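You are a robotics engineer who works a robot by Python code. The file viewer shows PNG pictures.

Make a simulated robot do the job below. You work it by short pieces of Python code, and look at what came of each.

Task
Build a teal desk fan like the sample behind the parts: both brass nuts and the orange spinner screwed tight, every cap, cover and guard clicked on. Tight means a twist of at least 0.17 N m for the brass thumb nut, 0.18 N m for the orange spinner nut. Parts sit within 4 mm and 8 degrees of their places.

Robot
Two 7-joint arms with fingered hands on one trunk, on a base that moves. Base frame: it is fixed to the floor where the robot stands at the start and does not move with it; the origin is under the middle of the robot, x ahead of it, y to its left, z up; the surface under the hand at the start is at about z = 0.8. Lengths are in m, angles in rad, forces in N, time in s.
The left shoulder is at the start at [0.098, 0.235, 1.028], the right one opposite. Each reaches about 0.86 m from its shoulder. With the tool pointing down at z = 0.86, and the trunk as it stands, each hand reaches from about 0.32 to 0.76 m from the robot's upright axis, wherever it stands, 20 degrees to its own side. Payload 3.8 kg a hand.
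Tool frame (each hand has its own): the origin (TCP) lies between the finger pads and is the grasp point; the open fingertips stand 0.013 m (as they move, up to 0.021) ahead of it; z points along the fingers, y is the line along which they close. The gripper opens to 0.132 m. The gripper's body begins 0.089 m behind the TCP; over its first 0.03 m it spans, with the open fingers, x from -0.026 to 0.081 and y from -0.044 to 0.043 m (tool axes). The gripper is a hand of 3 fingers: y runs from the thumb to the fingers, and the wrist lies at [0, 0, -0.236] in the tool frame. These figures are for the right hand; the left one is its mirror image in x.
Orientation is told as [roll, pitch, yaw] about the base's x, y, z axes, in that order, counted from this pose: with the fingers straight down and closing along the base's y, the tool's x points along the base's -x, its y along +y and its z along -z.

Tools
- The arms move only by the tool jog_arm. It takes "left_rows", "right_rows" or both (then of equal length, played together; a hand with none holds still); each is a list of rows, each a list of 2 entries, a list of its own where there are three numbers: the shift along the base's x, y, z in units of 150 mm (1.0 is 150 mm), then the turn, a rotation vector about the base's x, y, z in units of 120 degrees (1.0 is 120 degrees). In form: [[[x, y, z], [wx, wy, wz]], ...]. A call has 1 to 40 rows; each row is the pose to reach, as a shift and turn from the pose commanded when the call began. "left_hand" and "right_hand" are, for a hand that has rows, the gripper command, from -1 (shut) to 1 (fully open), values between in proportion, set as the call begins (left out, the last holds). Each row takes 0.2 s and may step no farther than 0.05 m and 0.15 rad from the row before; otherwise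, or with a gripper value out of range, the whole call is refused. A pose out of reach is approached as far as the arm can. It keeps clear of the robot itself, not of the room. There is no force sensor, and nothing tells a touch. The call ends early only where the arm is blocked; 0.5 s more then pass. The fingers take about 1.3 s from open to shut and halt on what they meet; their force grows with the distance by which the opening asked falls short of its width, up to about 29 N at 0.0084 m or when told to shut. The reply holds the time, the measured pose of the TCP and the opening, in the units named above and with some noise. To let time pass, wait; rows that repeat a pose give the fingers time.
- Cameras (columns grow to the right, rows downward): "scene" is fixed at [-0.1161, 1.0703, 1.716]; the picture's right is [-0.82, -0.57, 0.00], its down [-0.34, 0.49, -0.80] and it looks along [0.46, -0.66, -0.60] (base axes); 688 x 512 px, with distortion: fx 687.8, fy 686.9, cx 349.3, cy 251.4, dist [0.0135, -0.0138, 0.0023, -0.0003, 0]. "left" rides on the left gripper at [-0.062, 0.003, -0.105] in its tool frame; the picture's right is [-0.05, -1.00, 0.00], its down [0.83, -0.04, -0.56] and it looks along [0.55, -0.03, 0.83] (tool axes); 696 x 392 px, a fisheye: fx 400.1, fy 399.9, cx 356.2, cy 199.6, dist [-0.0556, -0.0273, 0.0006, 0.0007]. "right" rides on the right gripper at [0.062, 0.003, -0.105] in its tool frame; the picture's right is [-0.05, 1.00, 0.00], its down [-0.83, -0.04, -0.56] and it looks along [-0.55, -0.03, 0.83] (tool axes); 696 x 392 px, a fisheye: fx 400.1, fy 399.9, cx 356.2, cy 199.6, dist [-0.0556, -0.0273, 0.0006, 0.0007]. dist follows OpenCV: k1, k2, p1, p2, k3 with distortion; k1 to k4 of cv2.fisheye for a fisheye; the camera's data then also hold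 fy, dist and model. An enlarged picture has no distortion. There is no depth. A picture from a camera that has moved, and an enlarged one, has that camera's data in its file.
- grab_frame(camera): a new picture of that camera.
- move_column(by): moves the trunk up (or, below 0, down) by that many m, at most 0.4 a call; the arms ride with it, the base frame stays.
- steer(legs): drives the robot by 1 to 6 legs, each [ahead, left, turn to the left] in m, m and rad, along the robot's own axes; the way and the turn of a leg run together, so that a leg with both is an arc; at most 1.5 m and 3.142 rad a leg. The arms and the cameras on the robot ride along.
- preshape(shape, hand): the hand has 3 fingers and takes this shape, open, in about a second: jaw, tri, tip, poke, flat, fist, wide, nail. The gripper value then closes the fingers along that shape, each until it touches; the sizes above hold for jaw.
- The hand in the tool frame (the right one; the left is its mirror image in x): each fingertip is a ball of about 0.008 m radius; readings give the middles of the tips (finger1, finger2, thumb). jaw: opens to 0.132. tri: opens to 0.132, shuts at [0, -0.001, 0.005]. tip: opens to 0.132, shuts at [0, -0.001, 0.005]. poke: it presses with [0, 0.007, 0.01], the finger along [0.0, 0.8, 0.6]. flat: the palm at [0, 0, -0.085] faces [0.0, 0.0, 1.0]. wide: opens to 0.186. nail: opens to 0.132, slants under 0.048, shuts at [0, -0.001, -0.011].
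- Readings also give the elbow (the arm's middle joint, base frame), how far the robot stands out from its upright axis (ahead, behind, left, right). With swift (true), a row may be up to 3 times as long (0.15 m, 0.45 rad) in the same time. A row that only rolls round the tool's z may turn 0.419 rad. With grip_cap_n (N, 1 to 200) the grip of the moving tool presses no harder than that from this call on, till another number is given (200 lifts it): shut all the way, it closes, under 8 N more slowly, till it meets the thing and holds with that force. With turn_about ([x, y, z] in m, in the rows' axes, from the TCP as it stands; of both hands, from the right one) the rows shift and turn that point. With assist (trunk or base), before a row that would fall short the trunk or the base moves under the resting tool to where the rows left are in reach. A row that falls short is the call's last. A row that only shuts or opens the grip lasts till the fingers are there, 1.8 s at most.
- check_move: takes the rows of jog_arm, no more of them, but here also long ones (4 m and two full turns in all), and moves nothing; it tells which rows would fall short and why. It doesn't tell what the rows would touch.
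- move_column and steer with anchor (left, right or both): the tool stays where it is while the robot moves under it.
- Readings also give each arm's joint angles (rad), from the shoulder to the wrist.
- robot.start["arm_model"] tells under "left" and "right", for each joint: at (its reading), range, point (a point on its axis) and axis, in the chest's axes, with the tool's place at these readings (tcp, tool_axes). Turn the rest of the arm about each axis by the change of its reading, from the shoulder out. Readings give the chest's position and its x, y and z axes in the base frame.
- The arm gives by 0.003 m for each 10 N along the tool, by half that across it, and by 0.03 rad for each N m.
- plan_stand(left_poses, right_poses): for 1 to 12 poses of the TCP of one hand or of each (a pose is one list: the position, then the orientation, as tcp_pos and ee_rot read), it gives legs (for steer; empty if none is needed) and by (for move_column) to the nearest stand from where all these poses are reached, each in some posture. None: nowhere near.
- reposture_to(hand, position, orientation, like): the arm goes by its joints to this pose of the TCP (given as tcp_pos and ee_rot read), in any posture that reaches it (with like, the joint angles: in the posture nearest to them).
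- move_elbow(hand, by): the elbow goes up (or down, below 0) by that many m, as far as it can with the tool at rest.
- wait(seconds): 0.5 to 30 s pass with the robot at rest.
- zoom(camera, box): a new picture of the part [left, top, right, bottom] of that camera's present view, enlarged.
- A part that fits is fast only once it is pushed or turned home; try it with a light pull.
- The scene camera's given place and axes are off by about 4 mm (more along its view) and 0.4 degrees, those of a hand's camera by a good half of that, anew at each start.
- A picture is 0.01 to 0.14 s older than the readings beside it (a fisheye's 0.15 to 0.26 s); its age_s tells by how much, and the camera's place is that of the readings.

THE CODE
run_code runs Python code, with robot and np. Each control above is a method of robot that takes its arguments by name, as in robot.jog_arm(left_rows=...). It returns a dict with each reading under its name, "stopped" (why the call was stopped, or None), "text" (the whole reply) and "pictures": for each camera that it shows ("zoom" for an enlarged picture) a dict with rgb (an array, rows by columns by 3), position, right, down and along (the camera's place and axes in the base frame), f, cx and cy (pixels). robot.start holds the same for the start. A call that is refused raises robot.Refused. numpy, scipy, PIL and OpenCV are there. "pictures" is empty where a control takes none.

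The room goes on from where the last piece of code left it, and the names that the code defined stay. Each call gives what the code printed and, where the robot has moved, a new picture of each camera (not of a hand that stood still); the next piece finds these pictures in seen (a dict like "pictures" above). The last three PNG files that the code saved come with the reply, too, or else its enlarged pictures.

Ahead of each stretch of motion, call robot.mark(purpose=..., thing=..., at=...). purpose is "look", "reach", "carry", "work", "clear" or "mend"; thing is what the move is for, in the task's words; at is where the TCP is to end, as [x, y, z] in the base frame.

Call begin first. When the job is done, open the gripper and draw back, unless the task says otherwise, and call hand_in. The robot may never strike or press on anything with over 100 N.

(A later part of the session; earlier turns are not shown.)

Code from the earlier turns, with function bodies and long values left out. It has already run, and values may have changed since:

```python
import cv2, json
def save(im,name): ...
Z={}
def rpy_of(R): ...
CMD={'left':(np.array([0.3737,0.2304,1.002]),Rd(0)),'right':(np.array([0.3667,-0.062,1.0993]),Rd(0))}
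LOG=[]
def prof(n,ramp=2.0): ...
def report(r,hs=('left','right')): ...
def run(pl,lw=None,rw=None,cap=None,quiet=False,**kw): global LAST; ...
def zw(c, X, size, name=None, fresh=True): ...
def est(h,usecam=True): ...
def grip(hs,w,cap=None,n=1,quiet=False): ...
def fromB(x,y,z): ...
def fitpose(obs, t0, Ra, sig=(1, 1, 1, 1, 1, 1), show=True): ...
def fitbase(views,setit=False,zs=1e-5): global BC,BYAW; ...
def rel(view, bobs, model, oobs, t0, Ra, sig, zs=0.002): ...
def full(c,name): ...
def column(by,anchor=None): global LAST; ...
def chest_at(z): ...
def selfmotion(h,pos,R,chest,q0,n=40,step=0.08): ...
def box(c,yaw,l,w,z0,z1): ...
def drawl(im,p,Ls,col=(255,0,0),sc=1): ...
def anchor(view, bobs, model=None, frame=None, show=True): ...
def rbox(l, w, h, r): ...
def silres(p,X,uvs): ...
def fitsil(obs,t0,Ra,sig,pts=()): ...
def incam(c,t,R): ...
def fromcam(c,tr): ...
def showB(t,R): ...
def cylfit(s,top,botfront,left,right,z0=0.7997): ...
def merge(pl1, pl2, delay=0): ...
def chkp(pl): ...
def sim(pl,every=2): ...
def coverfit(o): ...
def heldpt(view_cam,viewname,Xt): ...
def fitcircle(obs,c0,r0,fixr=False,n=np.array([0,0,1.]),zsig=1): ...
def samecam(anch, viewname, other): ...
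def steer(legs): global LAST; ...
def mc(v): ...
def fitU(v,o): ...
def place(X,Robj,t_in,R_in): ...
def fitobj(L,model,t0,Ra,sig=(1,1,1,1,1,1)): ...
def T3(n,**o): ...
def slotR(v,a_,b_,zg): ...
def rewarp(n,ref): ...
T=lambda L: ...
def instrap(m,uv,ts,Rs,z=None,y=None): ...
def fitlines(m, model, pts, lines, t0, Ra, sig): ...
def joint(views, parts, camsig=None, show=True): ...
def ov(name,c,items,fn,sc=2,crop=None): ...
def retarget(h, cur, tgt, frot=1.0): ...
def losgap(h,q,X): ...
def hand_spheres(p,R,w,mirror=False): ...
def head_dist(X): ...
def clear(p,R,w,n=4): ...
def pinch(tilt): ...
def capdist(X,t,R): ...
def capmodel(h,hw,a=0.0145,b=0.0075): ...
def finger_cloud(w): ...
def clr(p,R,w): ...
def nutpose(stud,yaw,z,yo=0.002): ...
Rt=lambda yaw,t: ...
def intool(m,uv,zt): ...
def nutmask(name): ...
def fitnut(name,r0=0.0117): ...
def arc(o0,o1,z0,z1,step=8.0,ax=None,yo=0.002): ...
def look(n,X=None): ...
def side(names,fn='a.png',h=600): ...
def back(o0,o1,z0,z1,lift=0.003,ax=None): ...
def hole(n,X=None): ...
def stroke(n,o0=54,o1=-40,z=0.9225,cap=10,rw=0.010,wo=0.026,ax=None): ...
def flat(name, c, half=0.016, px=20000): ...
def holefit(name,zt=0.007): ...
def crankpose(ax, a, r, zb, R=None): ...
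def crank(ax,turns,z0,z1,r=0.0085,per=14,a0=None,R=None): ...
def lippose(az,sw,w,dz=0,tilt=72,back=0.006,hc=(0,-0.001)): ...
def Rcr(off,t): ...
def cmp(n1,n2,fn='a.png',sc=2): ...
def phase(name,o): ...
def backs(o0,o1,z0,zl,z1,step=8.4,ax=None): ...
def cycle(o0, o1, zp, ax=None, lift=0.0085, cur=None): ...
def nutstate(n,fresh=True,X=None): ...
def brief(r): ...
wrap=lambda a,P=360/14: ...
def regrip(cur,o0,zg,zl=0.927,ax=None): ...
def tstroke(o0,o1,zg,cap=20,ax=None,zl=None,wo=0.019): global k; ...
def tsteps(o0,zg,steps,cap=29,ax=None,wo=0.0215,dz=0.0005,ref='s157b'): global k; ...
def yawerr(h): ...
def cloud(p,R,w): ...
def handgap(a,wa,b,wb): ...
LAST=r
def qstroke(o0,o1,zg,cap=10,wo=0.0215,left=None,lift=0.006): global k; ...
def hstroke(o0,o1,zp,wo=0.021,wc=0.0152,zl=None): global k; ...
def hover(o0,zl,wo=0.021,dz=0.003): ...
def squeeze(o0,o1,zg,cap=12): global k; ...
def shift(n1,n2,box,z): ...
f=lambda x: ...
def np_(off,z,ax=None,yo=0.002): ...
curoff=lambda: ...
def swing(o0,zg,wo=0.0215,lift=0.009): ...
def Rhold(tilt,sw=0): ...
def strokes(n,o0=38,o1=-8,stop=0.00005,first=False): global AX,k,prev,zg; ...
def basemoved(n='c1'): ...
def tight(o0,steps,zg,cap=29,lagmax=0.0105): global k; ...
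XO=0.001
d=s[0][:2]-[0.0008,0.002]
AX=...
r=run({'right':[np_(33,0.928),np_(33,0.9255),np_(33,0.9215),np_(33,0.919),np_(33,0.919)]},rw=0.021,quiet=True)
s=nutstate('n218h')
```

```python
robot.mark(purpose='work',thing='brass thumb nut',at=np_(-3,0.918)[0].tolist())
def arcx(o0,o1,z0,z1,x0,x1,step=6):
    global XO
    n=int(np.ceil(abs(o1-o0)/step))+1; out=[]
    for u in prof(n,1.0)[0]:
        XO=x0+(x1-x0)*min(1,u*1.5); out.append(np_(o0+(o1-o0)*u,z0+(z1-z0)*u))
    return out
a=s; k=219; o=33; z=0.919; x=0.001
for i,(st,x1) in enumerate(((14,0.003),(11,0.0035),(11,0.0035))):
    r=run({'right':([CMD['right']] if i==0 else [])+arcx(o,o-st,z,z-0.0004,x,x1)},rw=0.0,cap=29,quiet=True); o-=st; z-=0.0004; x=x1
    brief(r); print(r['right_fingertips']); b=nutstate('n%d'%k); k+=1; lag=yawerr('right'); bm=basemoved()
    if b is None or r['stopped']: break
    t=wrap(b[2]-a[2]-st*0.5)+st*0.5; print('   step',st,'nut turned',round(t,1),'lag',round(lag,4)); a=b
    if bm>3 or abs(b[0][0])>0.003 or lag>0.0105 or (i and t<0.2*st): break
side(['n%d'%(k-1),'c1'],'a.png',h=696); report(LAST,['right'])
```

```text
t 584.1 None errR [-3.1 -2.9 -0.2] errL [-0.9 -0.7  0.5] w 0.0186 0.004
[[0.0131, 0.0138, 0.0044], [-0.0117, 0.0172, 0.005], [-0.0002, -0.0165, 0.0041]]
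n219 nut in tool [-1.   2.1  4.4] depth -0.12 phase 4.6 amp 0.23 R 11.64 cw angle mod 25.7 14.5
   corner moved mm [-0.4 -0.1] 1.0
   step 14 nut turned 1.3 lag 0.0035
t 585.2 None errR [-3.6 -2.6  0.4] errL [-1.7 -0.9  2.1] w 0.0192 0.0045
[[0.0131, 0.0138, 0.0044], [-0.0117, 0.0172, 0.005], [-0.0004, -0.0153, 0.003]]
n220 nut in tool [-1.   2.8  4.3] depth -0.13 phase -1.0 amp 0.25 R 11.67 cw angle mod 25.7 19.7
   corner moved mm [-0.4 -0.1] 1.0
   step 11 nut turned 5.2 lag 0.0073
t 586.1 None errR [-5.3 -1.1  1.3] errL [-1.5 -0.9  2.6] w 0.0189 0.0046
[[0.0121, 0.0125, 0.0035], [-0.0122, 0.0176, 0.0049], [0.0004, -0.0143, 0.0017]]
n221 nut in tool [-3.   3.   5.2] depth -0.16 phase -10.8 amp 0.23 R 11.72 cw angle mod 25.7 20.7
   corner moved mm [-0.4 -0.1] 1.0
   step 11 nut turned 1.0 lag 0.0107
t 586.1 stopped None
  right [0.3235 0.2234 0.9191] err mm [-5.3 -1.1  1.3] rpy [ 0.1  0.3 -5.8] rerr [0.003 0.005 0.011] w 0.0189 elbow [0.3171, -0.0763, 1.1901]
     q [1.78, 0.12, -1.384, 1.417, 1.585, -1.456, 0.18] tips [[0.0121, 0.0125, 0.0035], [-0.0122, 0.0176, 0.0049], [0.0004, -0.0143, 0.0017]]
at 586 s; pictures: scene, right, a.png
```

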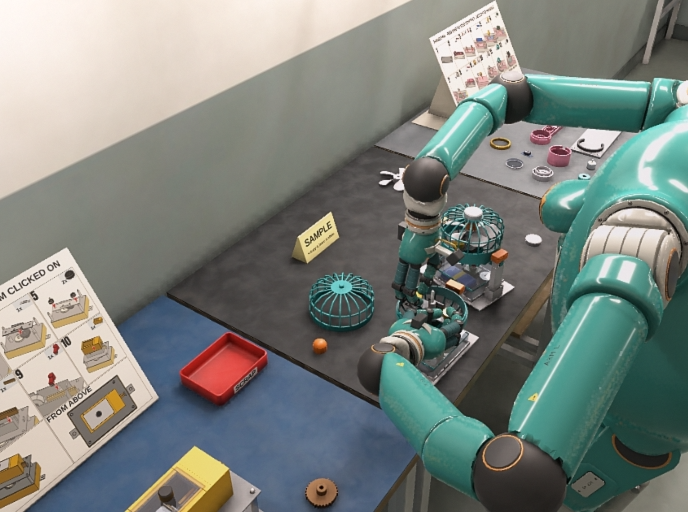

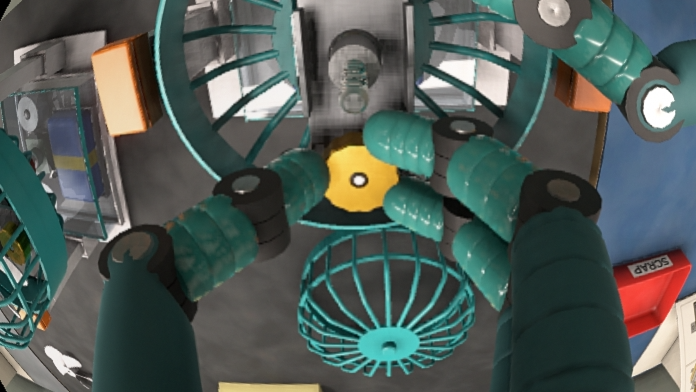

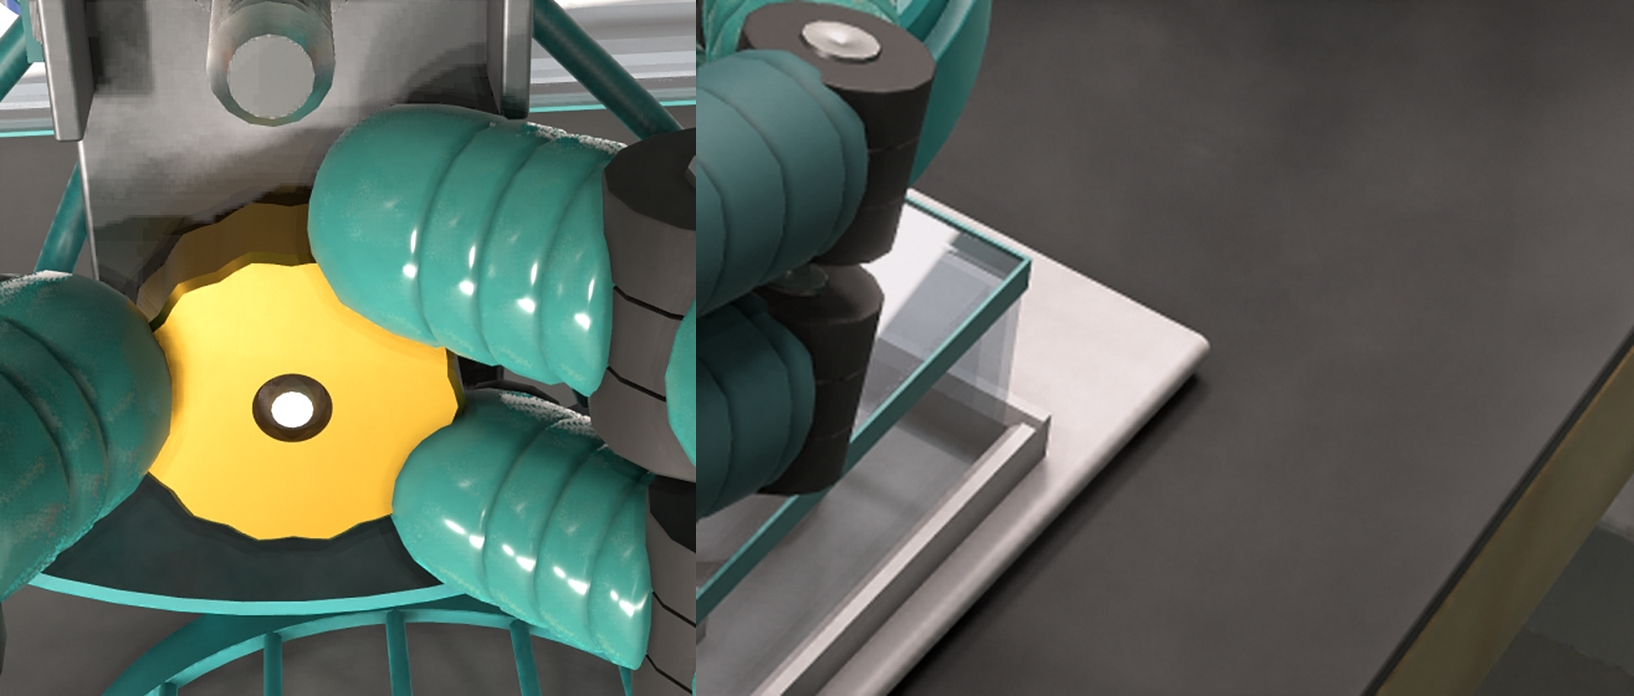

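```python
q0=np.array(LAST['right_joint angles']); y0=yawerr('right')
robot.mark(purpose='clear',thing='brass thumb nut',at=(CMD['right'][0]+[0,0,0.06]).tolist())
r=grip(['right'],0.0245,cap=40,n=2); print('spring back',np.array(r['right_joint angles'])-q0,y0,yawerr('right')); s=nutstate('n222'); save(Z['n222']['rgb'],'a.png')
```

```text
t 587.4 stopped None
  right [0.3243 0.2229 0.9173] err mm [-4.5 -1.6 -0.5] rpy [-0.2  0.1 -6.5] rerr [-0.004  0.002 -0.001] w 0.0253 elbow [0.3197, -0.0745, 1.1917]
     q [1.778, 0.117, -1.388, 1.412, 1.583, -1.457, 0.19] tips [[0.0129, 0.0173, 0.0042], [-0.0114, 0.0208, 0.0056], [-0.0007, -0.0175, 0.0023]]
spring back [-0.002 -0.003 -0.004 -0.005 -0.002 -0.001  0.01 ] 0.01070487599278658 -0.001529947437576939
n222 nut in tool [-1.1  2.8  2.9] depth -0.15 phase 12.6 amp 0.23 R 11.73 cw angle mod 25.7 19.1
at 587 s; pictures: scene, right, a.png
```

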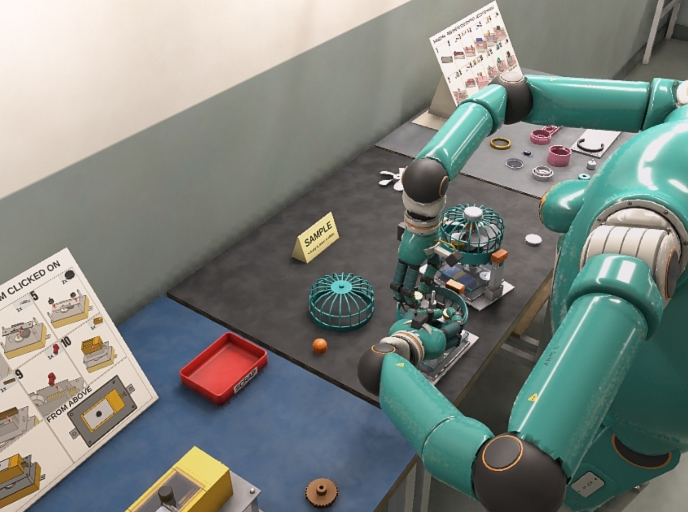

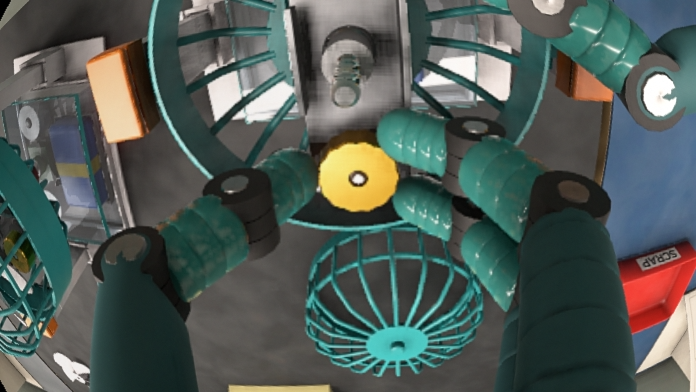

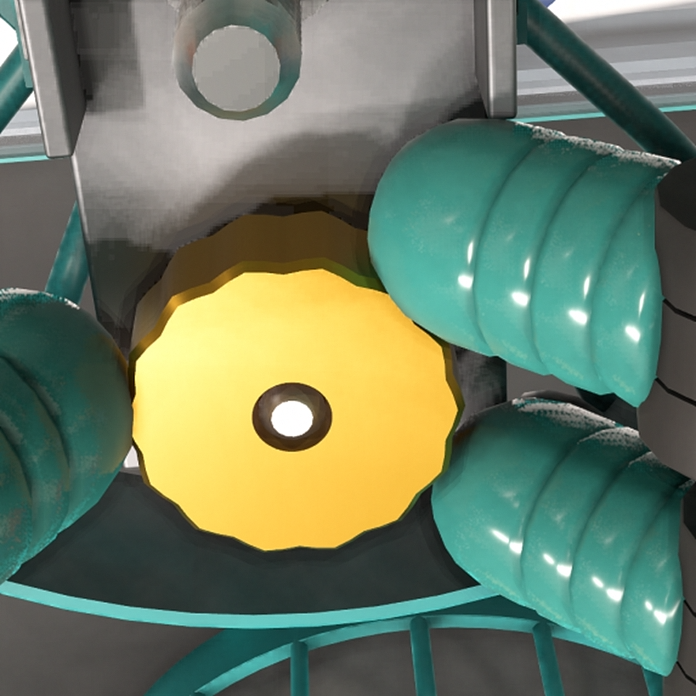

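```python
XO=0.0016
robot.mark(purpose='work',thing='brass thumb nut',at=np_(0,0.918)[0].tolist())
r=run({'right':[np_(-3,0.922),np_(0,0.928)]},quiet=True)
r=run({'right':[np_(8,0.930),np_(16,0.930),np_(24,0.930),np_(31,0.930),np_(34,0.929),np_(34,0.929)]},rw=0.034,quiet=True); brief(r); print(r['right_fingertips']); s=nutstate('n223h')
d=s[0][:2]-[0.0019,0.002]; print(d)
if np.linalg.norm(d)>0.0007: AX=AX+CMD['right'][1]@np.r_[d,0]
r=run({'right':[np_(34,0.928),np_(34,0.9255),np_(34,0.9215),np_(34,0.9185),np_(34,0.9185)]},rw=0.0215,quiet=True); brief(r); s=nutstate('n224h'); print(r['right_fingertips'])
side(['n223h','n224h'],'a.png',h=696)
```

```text
t 589.7 None errR [-3.  -0.7 -1.7] errL [-1.3 -0.4  1.2] w 0.0348 0.0044
[[0.0121, 0.024, 0.0043], [-0.0114, 0.0248, 0.0046], [-0.0006, -0.026, 0.0041]]
n223h nut in tool [ 0.6  1.3 12.5] depth -0.15 phase -2.5 amp 0.24 R 11.75 cw angle mod 25.7 18.5
[-0.0013 -0.0007]
t 591.2 None errR [-2.7 -0.4  2.5] errL [-1.5 -0.5  1.6] w 0.0218 0.0043
n224h nut in tool [2.6 1.2 5.6] depth -0.09 phase -1.6 amp 0.23 R 11.65 cw angle mod 25.7 19.6
[[0.0129, 0.0173, 0.0051], [-0.0118, 0.0187, 0.0051], [0.0003, -0.0197, 0.0043]]
at 591 s; pictures: scene, right, a.png
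```

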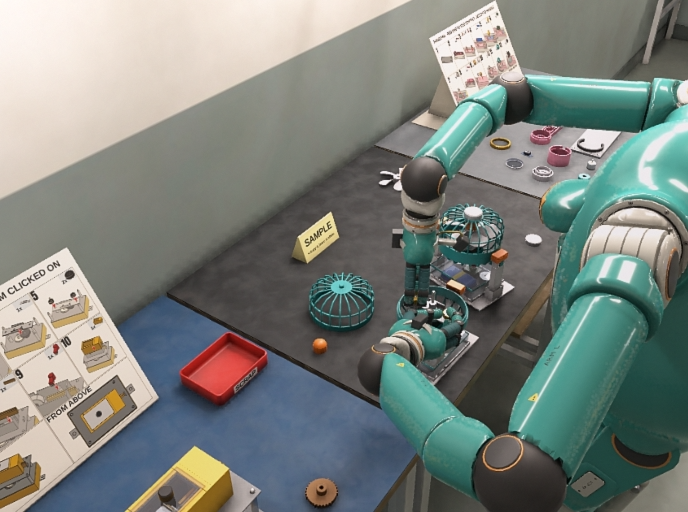

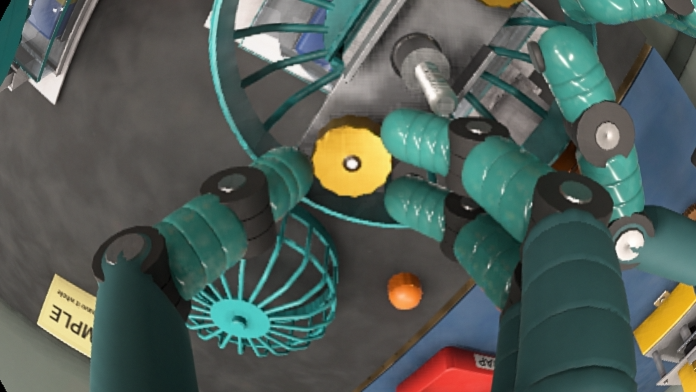

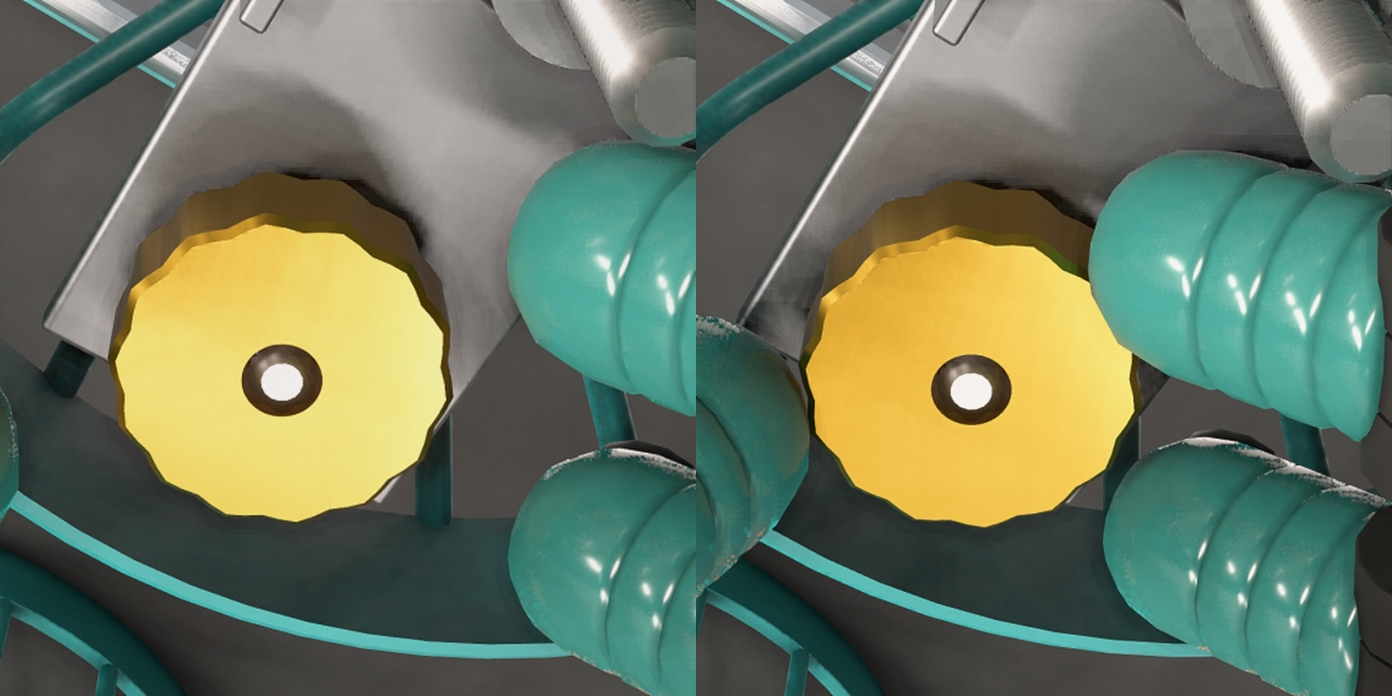

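```python
XO=0.0
r=run({'right':[np_(33,0.9195),np_(32,0.919),np_(32,0.9187),np_(32,0.9187)]},quiet=True); brief(r); s=nutstate('n225h'); print(r['right_fingertips'])
if s is not None and 0.0002<s[0][0]<0.0021 and s[0][2]<0.0062:
    a=s; k=226; o=32; z=0.9187; x=0.0
    for i,(st,x1) in enumerate(((14,0.0012),(10,0.002),(10,0.002))):
        r=run({'right':([CMD['right']] if i==0 else [])+arcx(o,o-st,z,z-0.0004,x,x1)},rw=0.0,cap=29,quiet=True); o-=st; z-=0.0004; x=x1
        brief(r); print(r['right_fingertips']); b=nutstate('n%d'%k); k+=1; lag=yawerr('right'); bm=basemoved()
        if b is None or r['stopped']: break
        t=wrap(b[2]-a[2]-st*0.5)+st*0.5; print('   step',st,'nut turned',round(t,1),'lag',round(lag,4)); a=b
        if bm>3 or abs(b[0][0])>0.0033 or lag>0.012: break
    side(['n225h','n%d'%(k-1)],'a.png',h=696)
else: save(Z['n225h']['rgb'],'a.png')
```

```text
t 592.4 None errR [-2.8 -1.8  1.6] errL [-1.6 -0.4  1.5] w 0.0206 0.0043
n225h nut in tool [-0.3  2.1  5.3] depth -0.06 phase -3.3 amp 0.23 R 11.71 cw angle mod 25.7 19.5
[[0.0119, 0.0182, 0.0052], [-0.0118, 0.0187, 0.0051], [0.0003, -0.0197, 0.0043]]
at 592 s; pictures: scene, a.png
```

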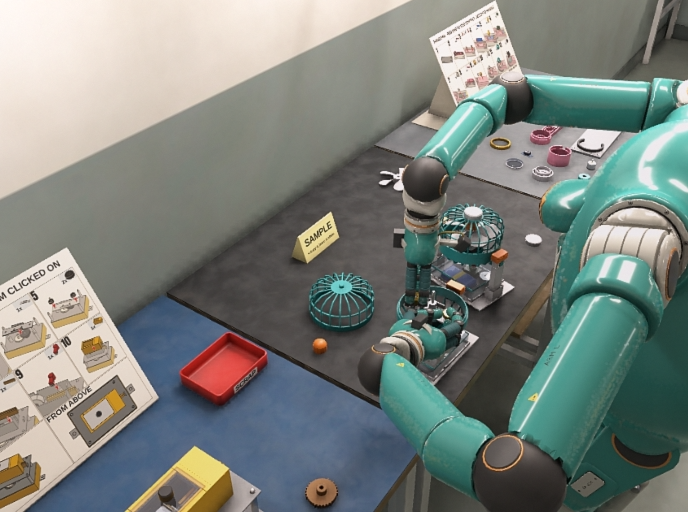

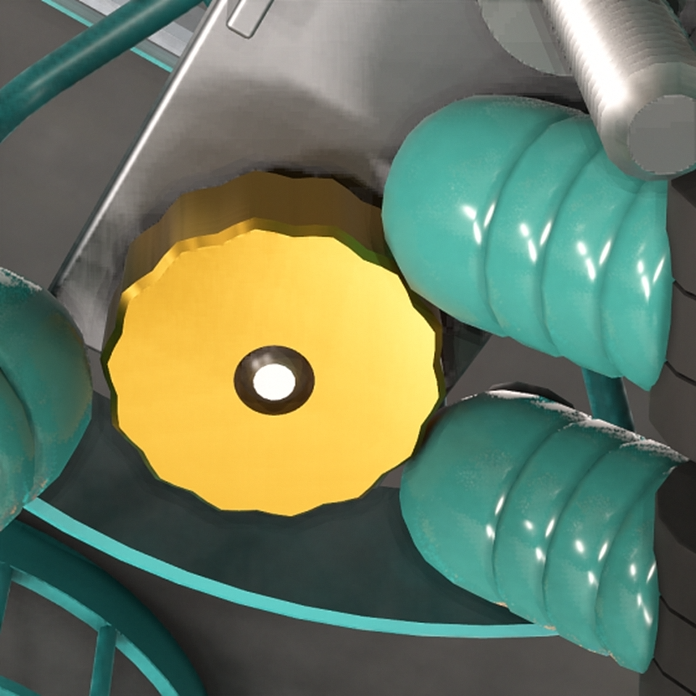

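```python
a=s; k=226; o=32; z=0.9185; x=0.0008
XO=0.001; r=run({'right':[np_(32,0.9183),np_(32,0.9183)]},quiet=True); s=nutstate('n225i'); a=s
for i,(st,x1) in enumerate(((14,0.002),(10,0.0025),(10,0.0025))):
    r=run({'right':([CMD['right']] if i==0 else [])+arcx(o,o-st,z,z-0.0004,x,x1)},rw=0.0,cap=29,quiet=True); o-=st; z-=0.0004; x=x1
    brief(r); print(r['right_fingertips']); b=nutstate('n%d'%k); k+=1; lag=yawerr('right'); bm=basemoved()
    if b is None or r['stopped']: break
    t=wrap(b[2]-a[2]-st*0.5)+st*0.5; print('   step',st,'nut turned',round(t,1),'lag',round(lag,4)); a=b
    if bm>3 or abs(b[0][0])>0.0033 or lag>0.012: break
side(['n225i','n%d'%(k-1)],'a.png',h=696)
```

```text
n225i nut in tool [-0.5  2.4  5.2] depth -0.03 phase -3.4 amp 0.23 R 11.75 cw angle mod 25.7 19.4
t 595.0 None errR [-2.3 -0.3 -0.2] errL [-1.8 -0.4  1.7] w 0.0189 0.0041
[[0.0117, 0.0152, 0.0034], [-0.0113, 0.0161, 0.0059], [0.0004, -0.0148, 0.0032]]
n226 nut in tool [-0.3  2.9  3.2] depth -0.14 phase -9.2 amp 0.21 R 11.7 cw angle mod 25.7 1.4
   corner moved mm [-0.6 -0.1] 1.0
   step 14 nut turned 7.7 lag 0.0094
t 596.0 None errR [-2.6  0.5 -0. ] errL [-1.6 -0.   1.5] w 0.018 0.0041
[[0.0114, 0.0132, 0.003], [-0.0117, 0.0179, 0.0053], [0.0004, -0.0148, 0.0032]]
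n227 nut in tool [-2.4  2.8  3.3] depth -0.13 phase 4.6 amp 0.23 R 11.62 cw angle mod 25.7 25.2
   corner moved mm [-0.7 -0.1] 1.0
   step 10 nut turned -2.0 lag 0.0112
t 596.9 None errR [-5.   0.5  0.3] errL [-1.3 -0.   1.6] w 0.0186 0.0042
[[0.0125, 0.0117, 0.003], [-0.0123, 0.019, 0.0054], [0.0004, -0.0148, 0.0032]]
n228 nut in tool [-3.8  3.   3.3] depth -0.18 phase -4.5 amp 0.24 R 11.61 cw angle mod 25.7 0.5
   corner moved mm [-0.7 -0.1] 1.0
   step 10 nut turned 1.1 lag 0.0077
at 597 s; pictures: scene, right, a.png
```

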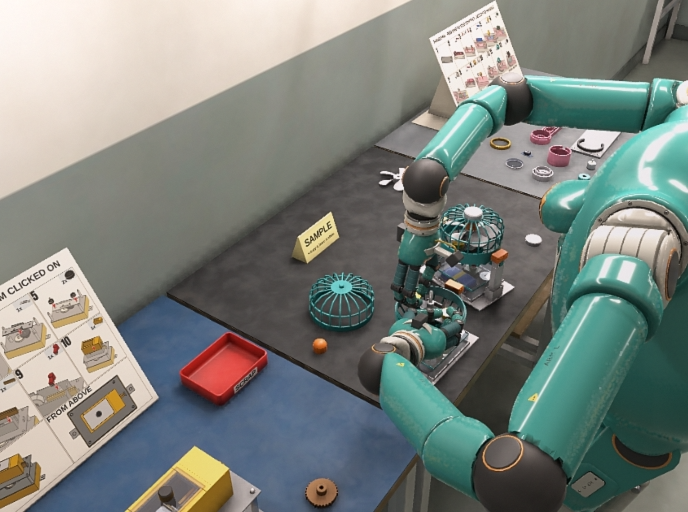

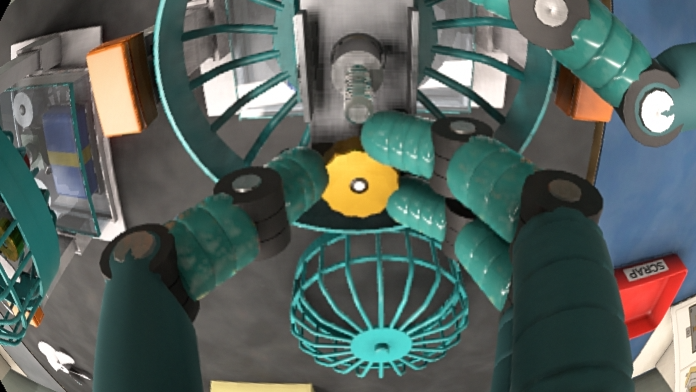

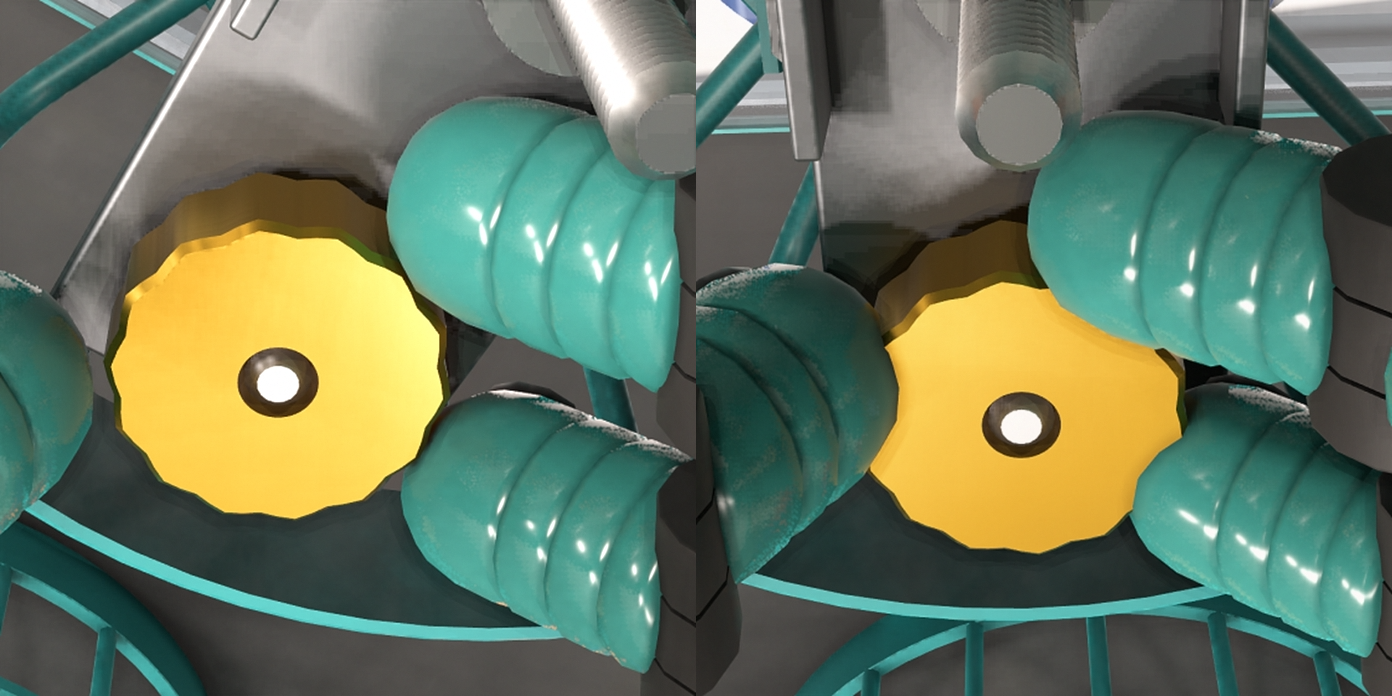

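```python
side(['r_blade','r39_bl'],'a.png',h=696); side(['s14_kn','r34_fg'],'b.png',h=696)
zw('scene',[0.66,-0.275,0.81],0.14,'s230bl'); zw('scene',[0.46,0.342,0.81],0.07,'s230sp'); side(['s230bl','s230sp'],'c.png',h=600)
```

```text
at 597 s; pictures: a.png, b.png, c.png
```

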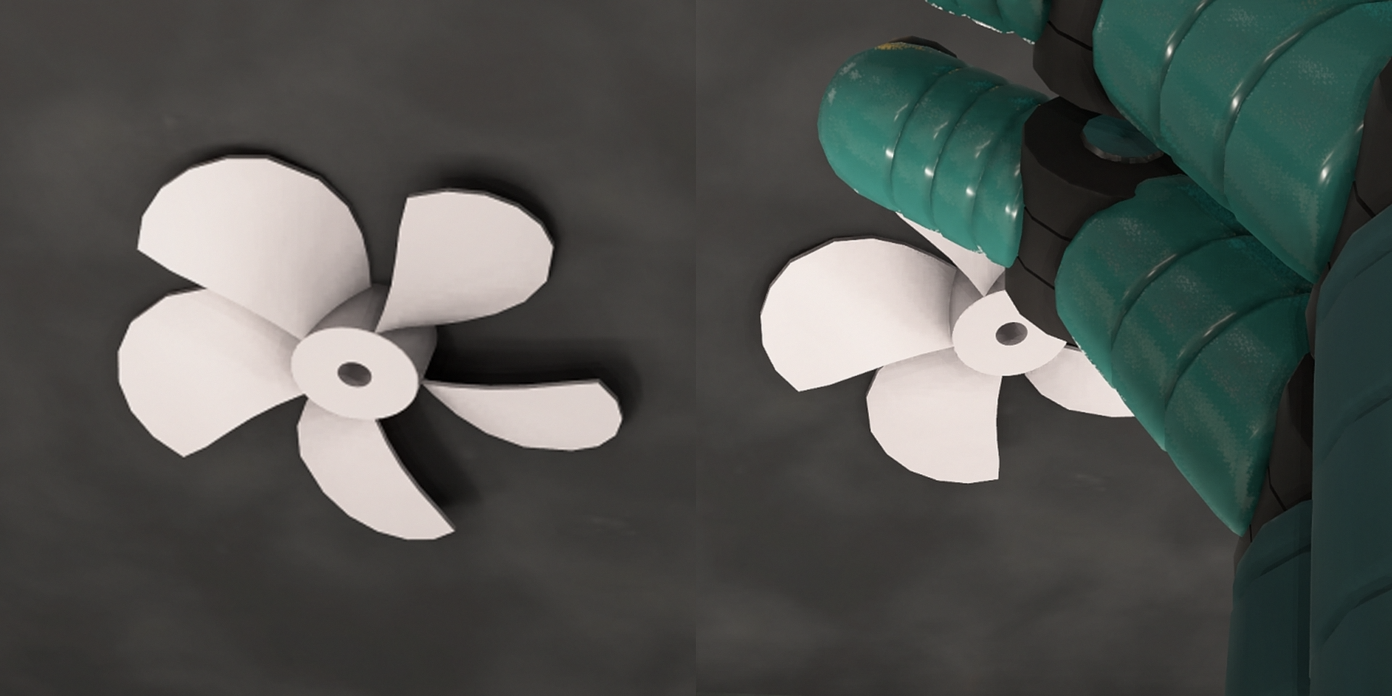

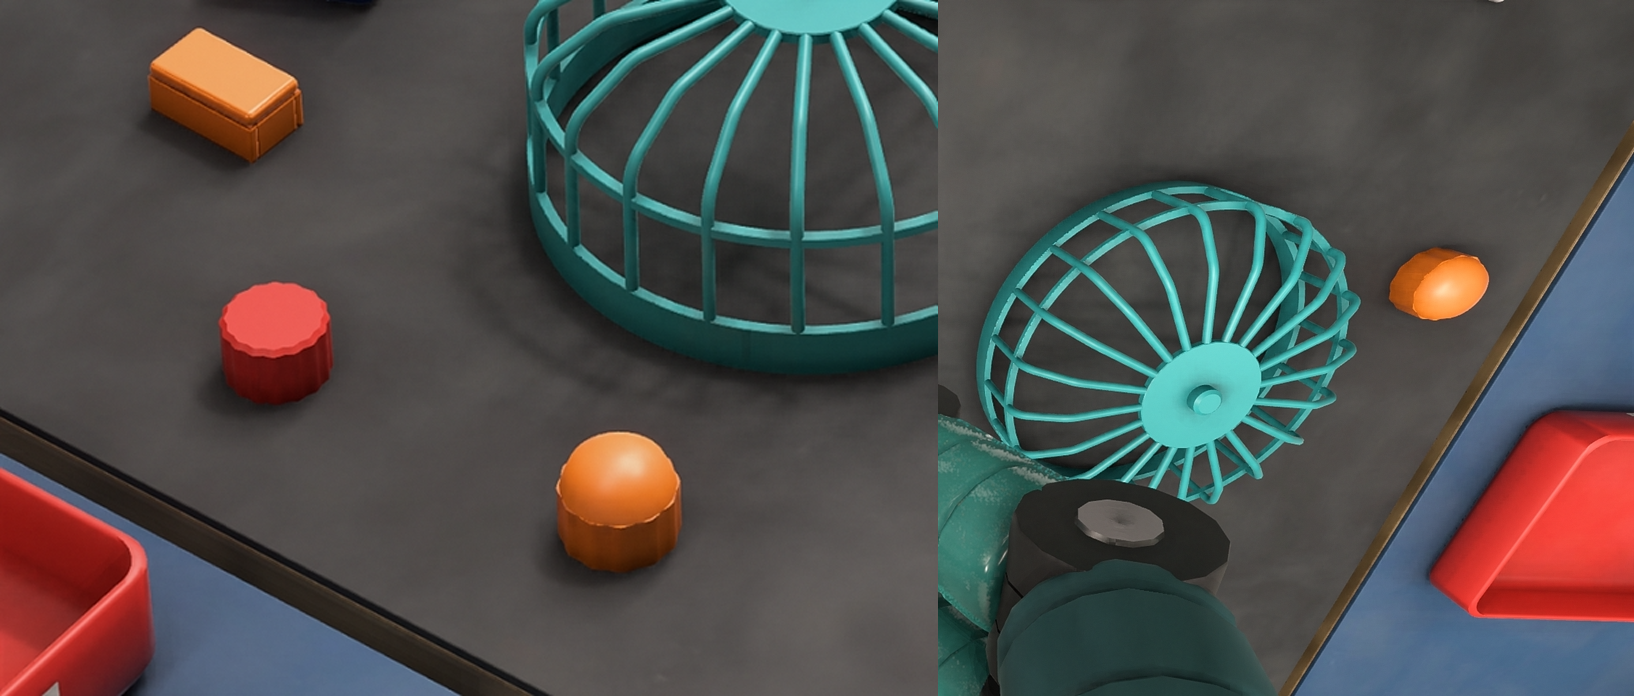

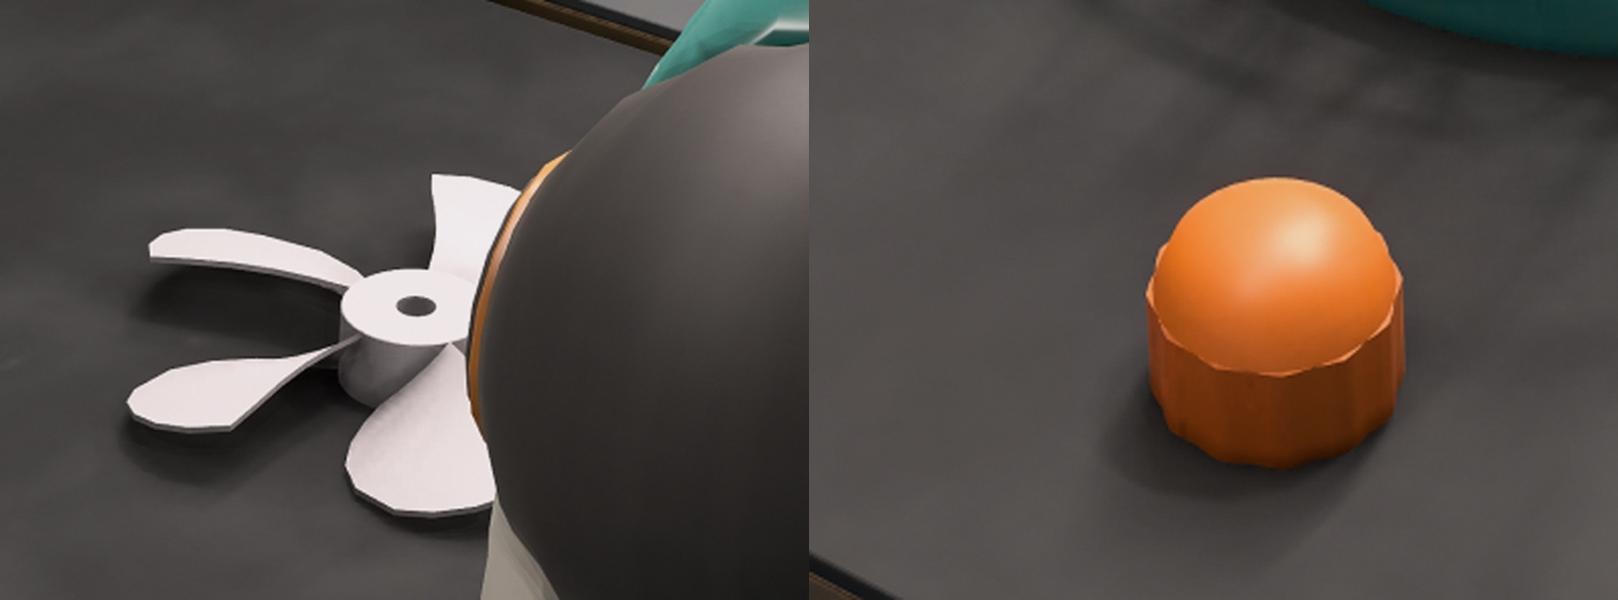

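```python
import inspect
for h in CMD: print(h, np.round(CMD[h][0],4), np.round(rpy_of(CMD[h][1]),3))
print(LAST.keys())
print(LAST['text'][:1500])
```

```text
left [0.254  0.2613 0.9266] [0.    1.257 1.656]
right [0.3293 0.2247 0.9173] [ 0.     0.    -0.094]
dict_keys(['stopped', 'text', 't', 'left_tcp_pos', 'left_ee_rot', 'left_width', 'left_shape', 'left_fingertips', 'left_joint angles', 'left_elbow', 'right_tcp_pos', 'right_ee_rot', 'right_width', 'right_shape', 'right_fingertips', 'right_joint angles', 'right_elbow', "right joints allow a turn about the tool's z of", 'trunk travel left (down, up)', 'robot x, y, heading', 'stands out', 'chest position', 'chest axes', 'pictures'])
t: 596.9
left_tcp_pos: [0.2527, 0.2613, 0.9282]
left_ee_rot: [-0.011, 1.254, 1.64]
left_width: 0.0042
left_shape: jaw
left_fingertips: [[-0.013, 0.0101, 0.005], [0.0122, 0.01, 0.0045], [-0.0006, -0.0112, 0.0046]]
left_joint angles: [-0.106, 1.375, -0.229, 2.126, -0.59, 0.857, -0.138]
left_elbow: [-0.0105, 0.6158, 1.1041]
right_tcp_pos: [0.3243, 0.2252, 0.9176]
right_ee_rot: [0.004, 0.002, -0.087]
right_width: 0.0186
right_shape: jaw
right_fingertips: [[0.0125, 0.0117, 0.003], [-0.0123, 0.019, 0.0054], [0.0004, -0.0148, 0.0032]]
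right_joint angles: [1.775, 0.115, -1.382, 1.412, 1.573, -1.456, 0.166]
right_elbow: [0.321, -0.0719, 1.184]
right joints allow a turn about the tool's z of: [2.793, -3.142]
trunk travel left (down, up): [-0.475, 0.007]
robot x, y, heading: [-0.0176, 0.0609, 0.001]
stands out: [0.408, 0.28, 0.631, 0.314]
chest position: [-0.0313, 0.0591, 1.1783]
chest axes: [[0.9876, 0.0, -0.1567], [0.0, 1.0, 0.0], [0.1567, 0.0, 0.9876]]
at 597 s; pictures: none, as the robot has not moved
```

```python
full('scene','s231')
zw('scene',(0.66,-0.275,0.81),40*2,'s231bl')
zw('scene',(0.329,0.0,0.93),110,'s231sa')
side(['s231'],'a.png',h=700)
side(['s231bl','s231sa'],'b.png',h=696)
side(['r_blade','r39_bl','r169_bl'],'c.png',h=600)
```

```text
at 597 s; pictures: a.png, b.png, c.png
```

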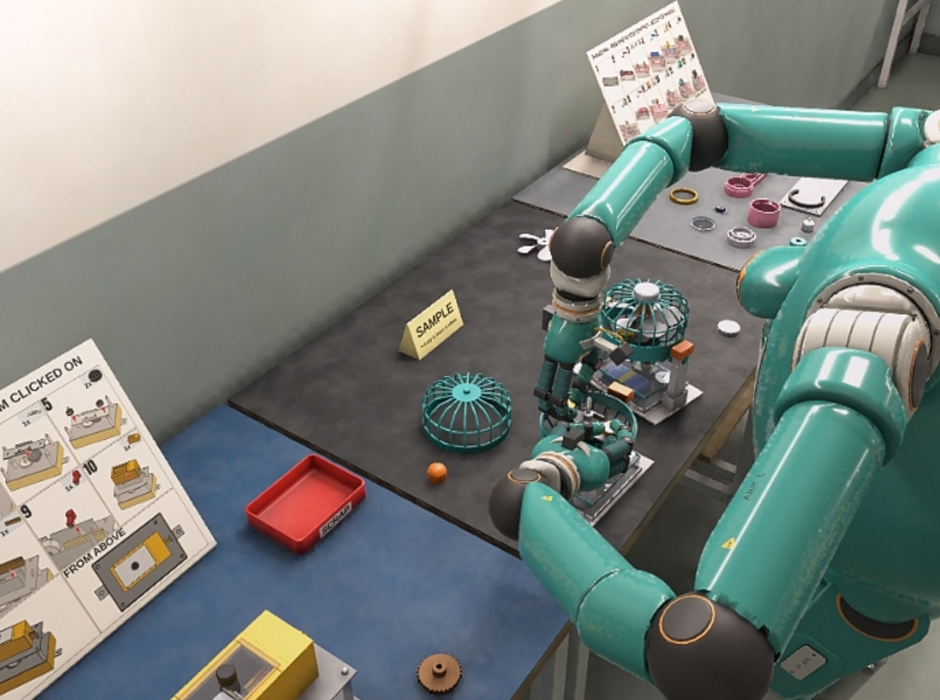

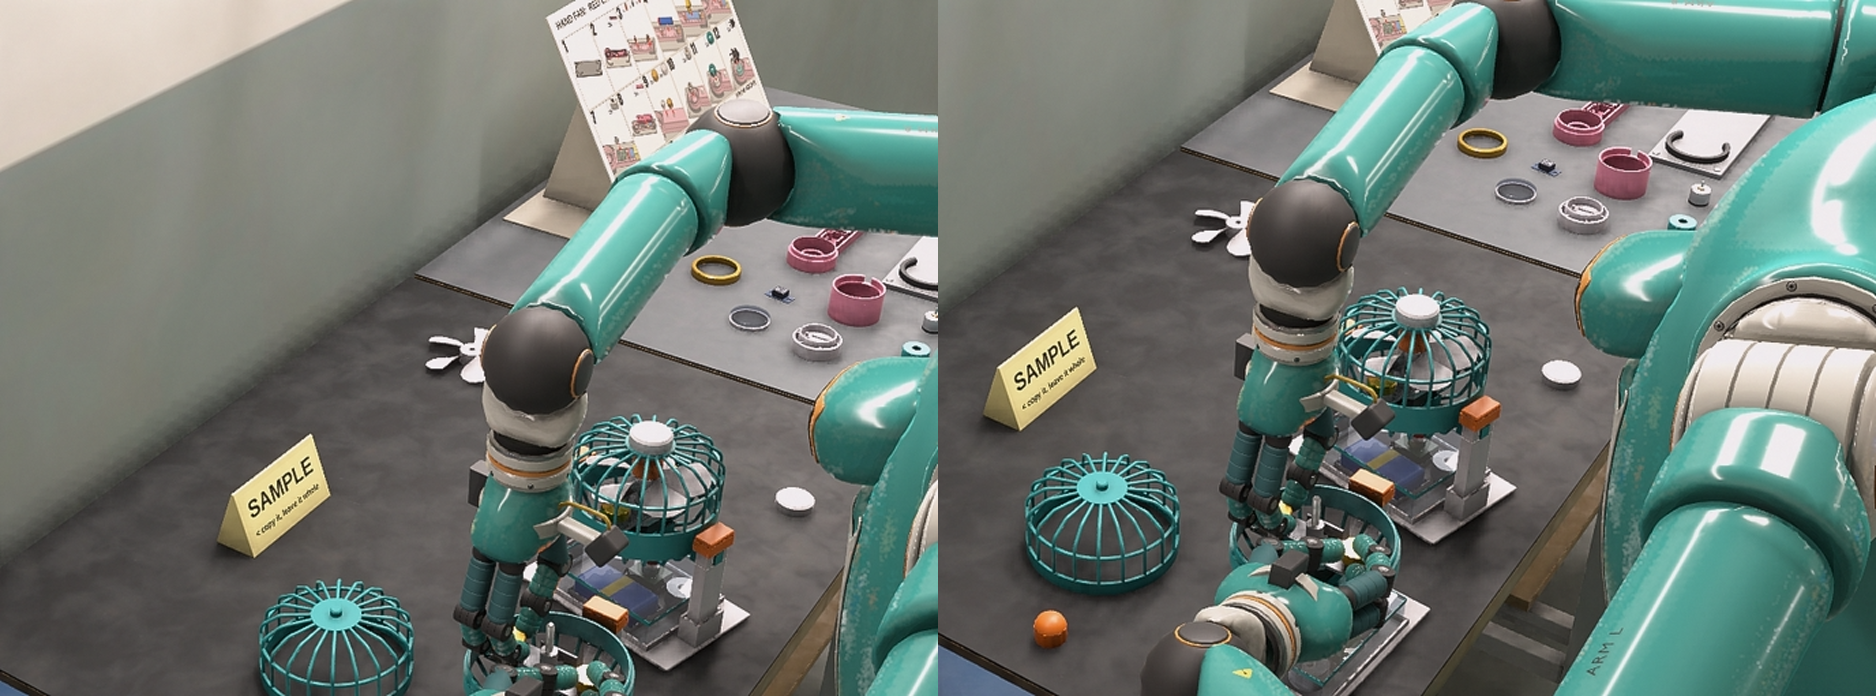

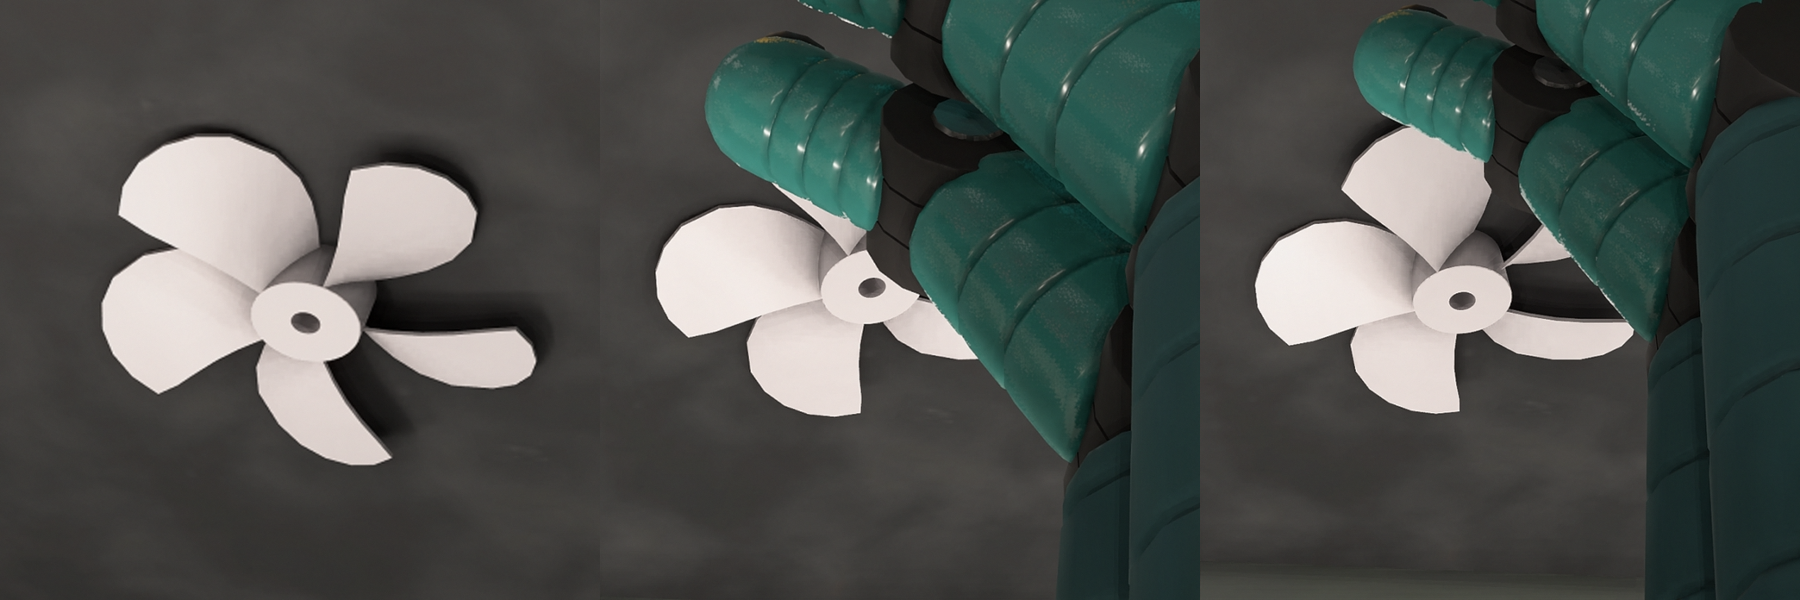

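```python
for n in ['r_blade','r39_bl','r169_bl','s230bl']:
    q=Z[n]; print(n,q['rgb'].shape,np.round(q['position'],3),round(q['f'],1),q['cx'],q['cy'])
zw('scene',(0.66,-0.275,0.81),0.16,'s232bl')
print([k for k in Z if 'bl' in k])
side(['r_blade'],'a.png',h=1392)
side(['r169_bl'],'b.png',h=1392)
side(['s230bl','s232bl'],'c.png',h=696)
```

```text
r_blade (696, 696, 3) [ 0.304 -0.059  1.205] 2504.6 1292.2 -46.6
r39_bl (696, 696, 3) [ 0.465 -0.366  1.033] 1310.2 -35.9 124.3
r169_bl (696, 696, 3) [ 0.478 -0.337  0.98 ] 1049.7 103.5 73.5
s230bl (510, 688, 3) [-0.116  1.07   1.716] 8739.0 -269.1 1214.6
['r_blade', 'r39_bl', 'r169_bl', 's230bl', 's231bl', 's232bl']
at 597 s; pictures: a.png, b.png, c.png
```

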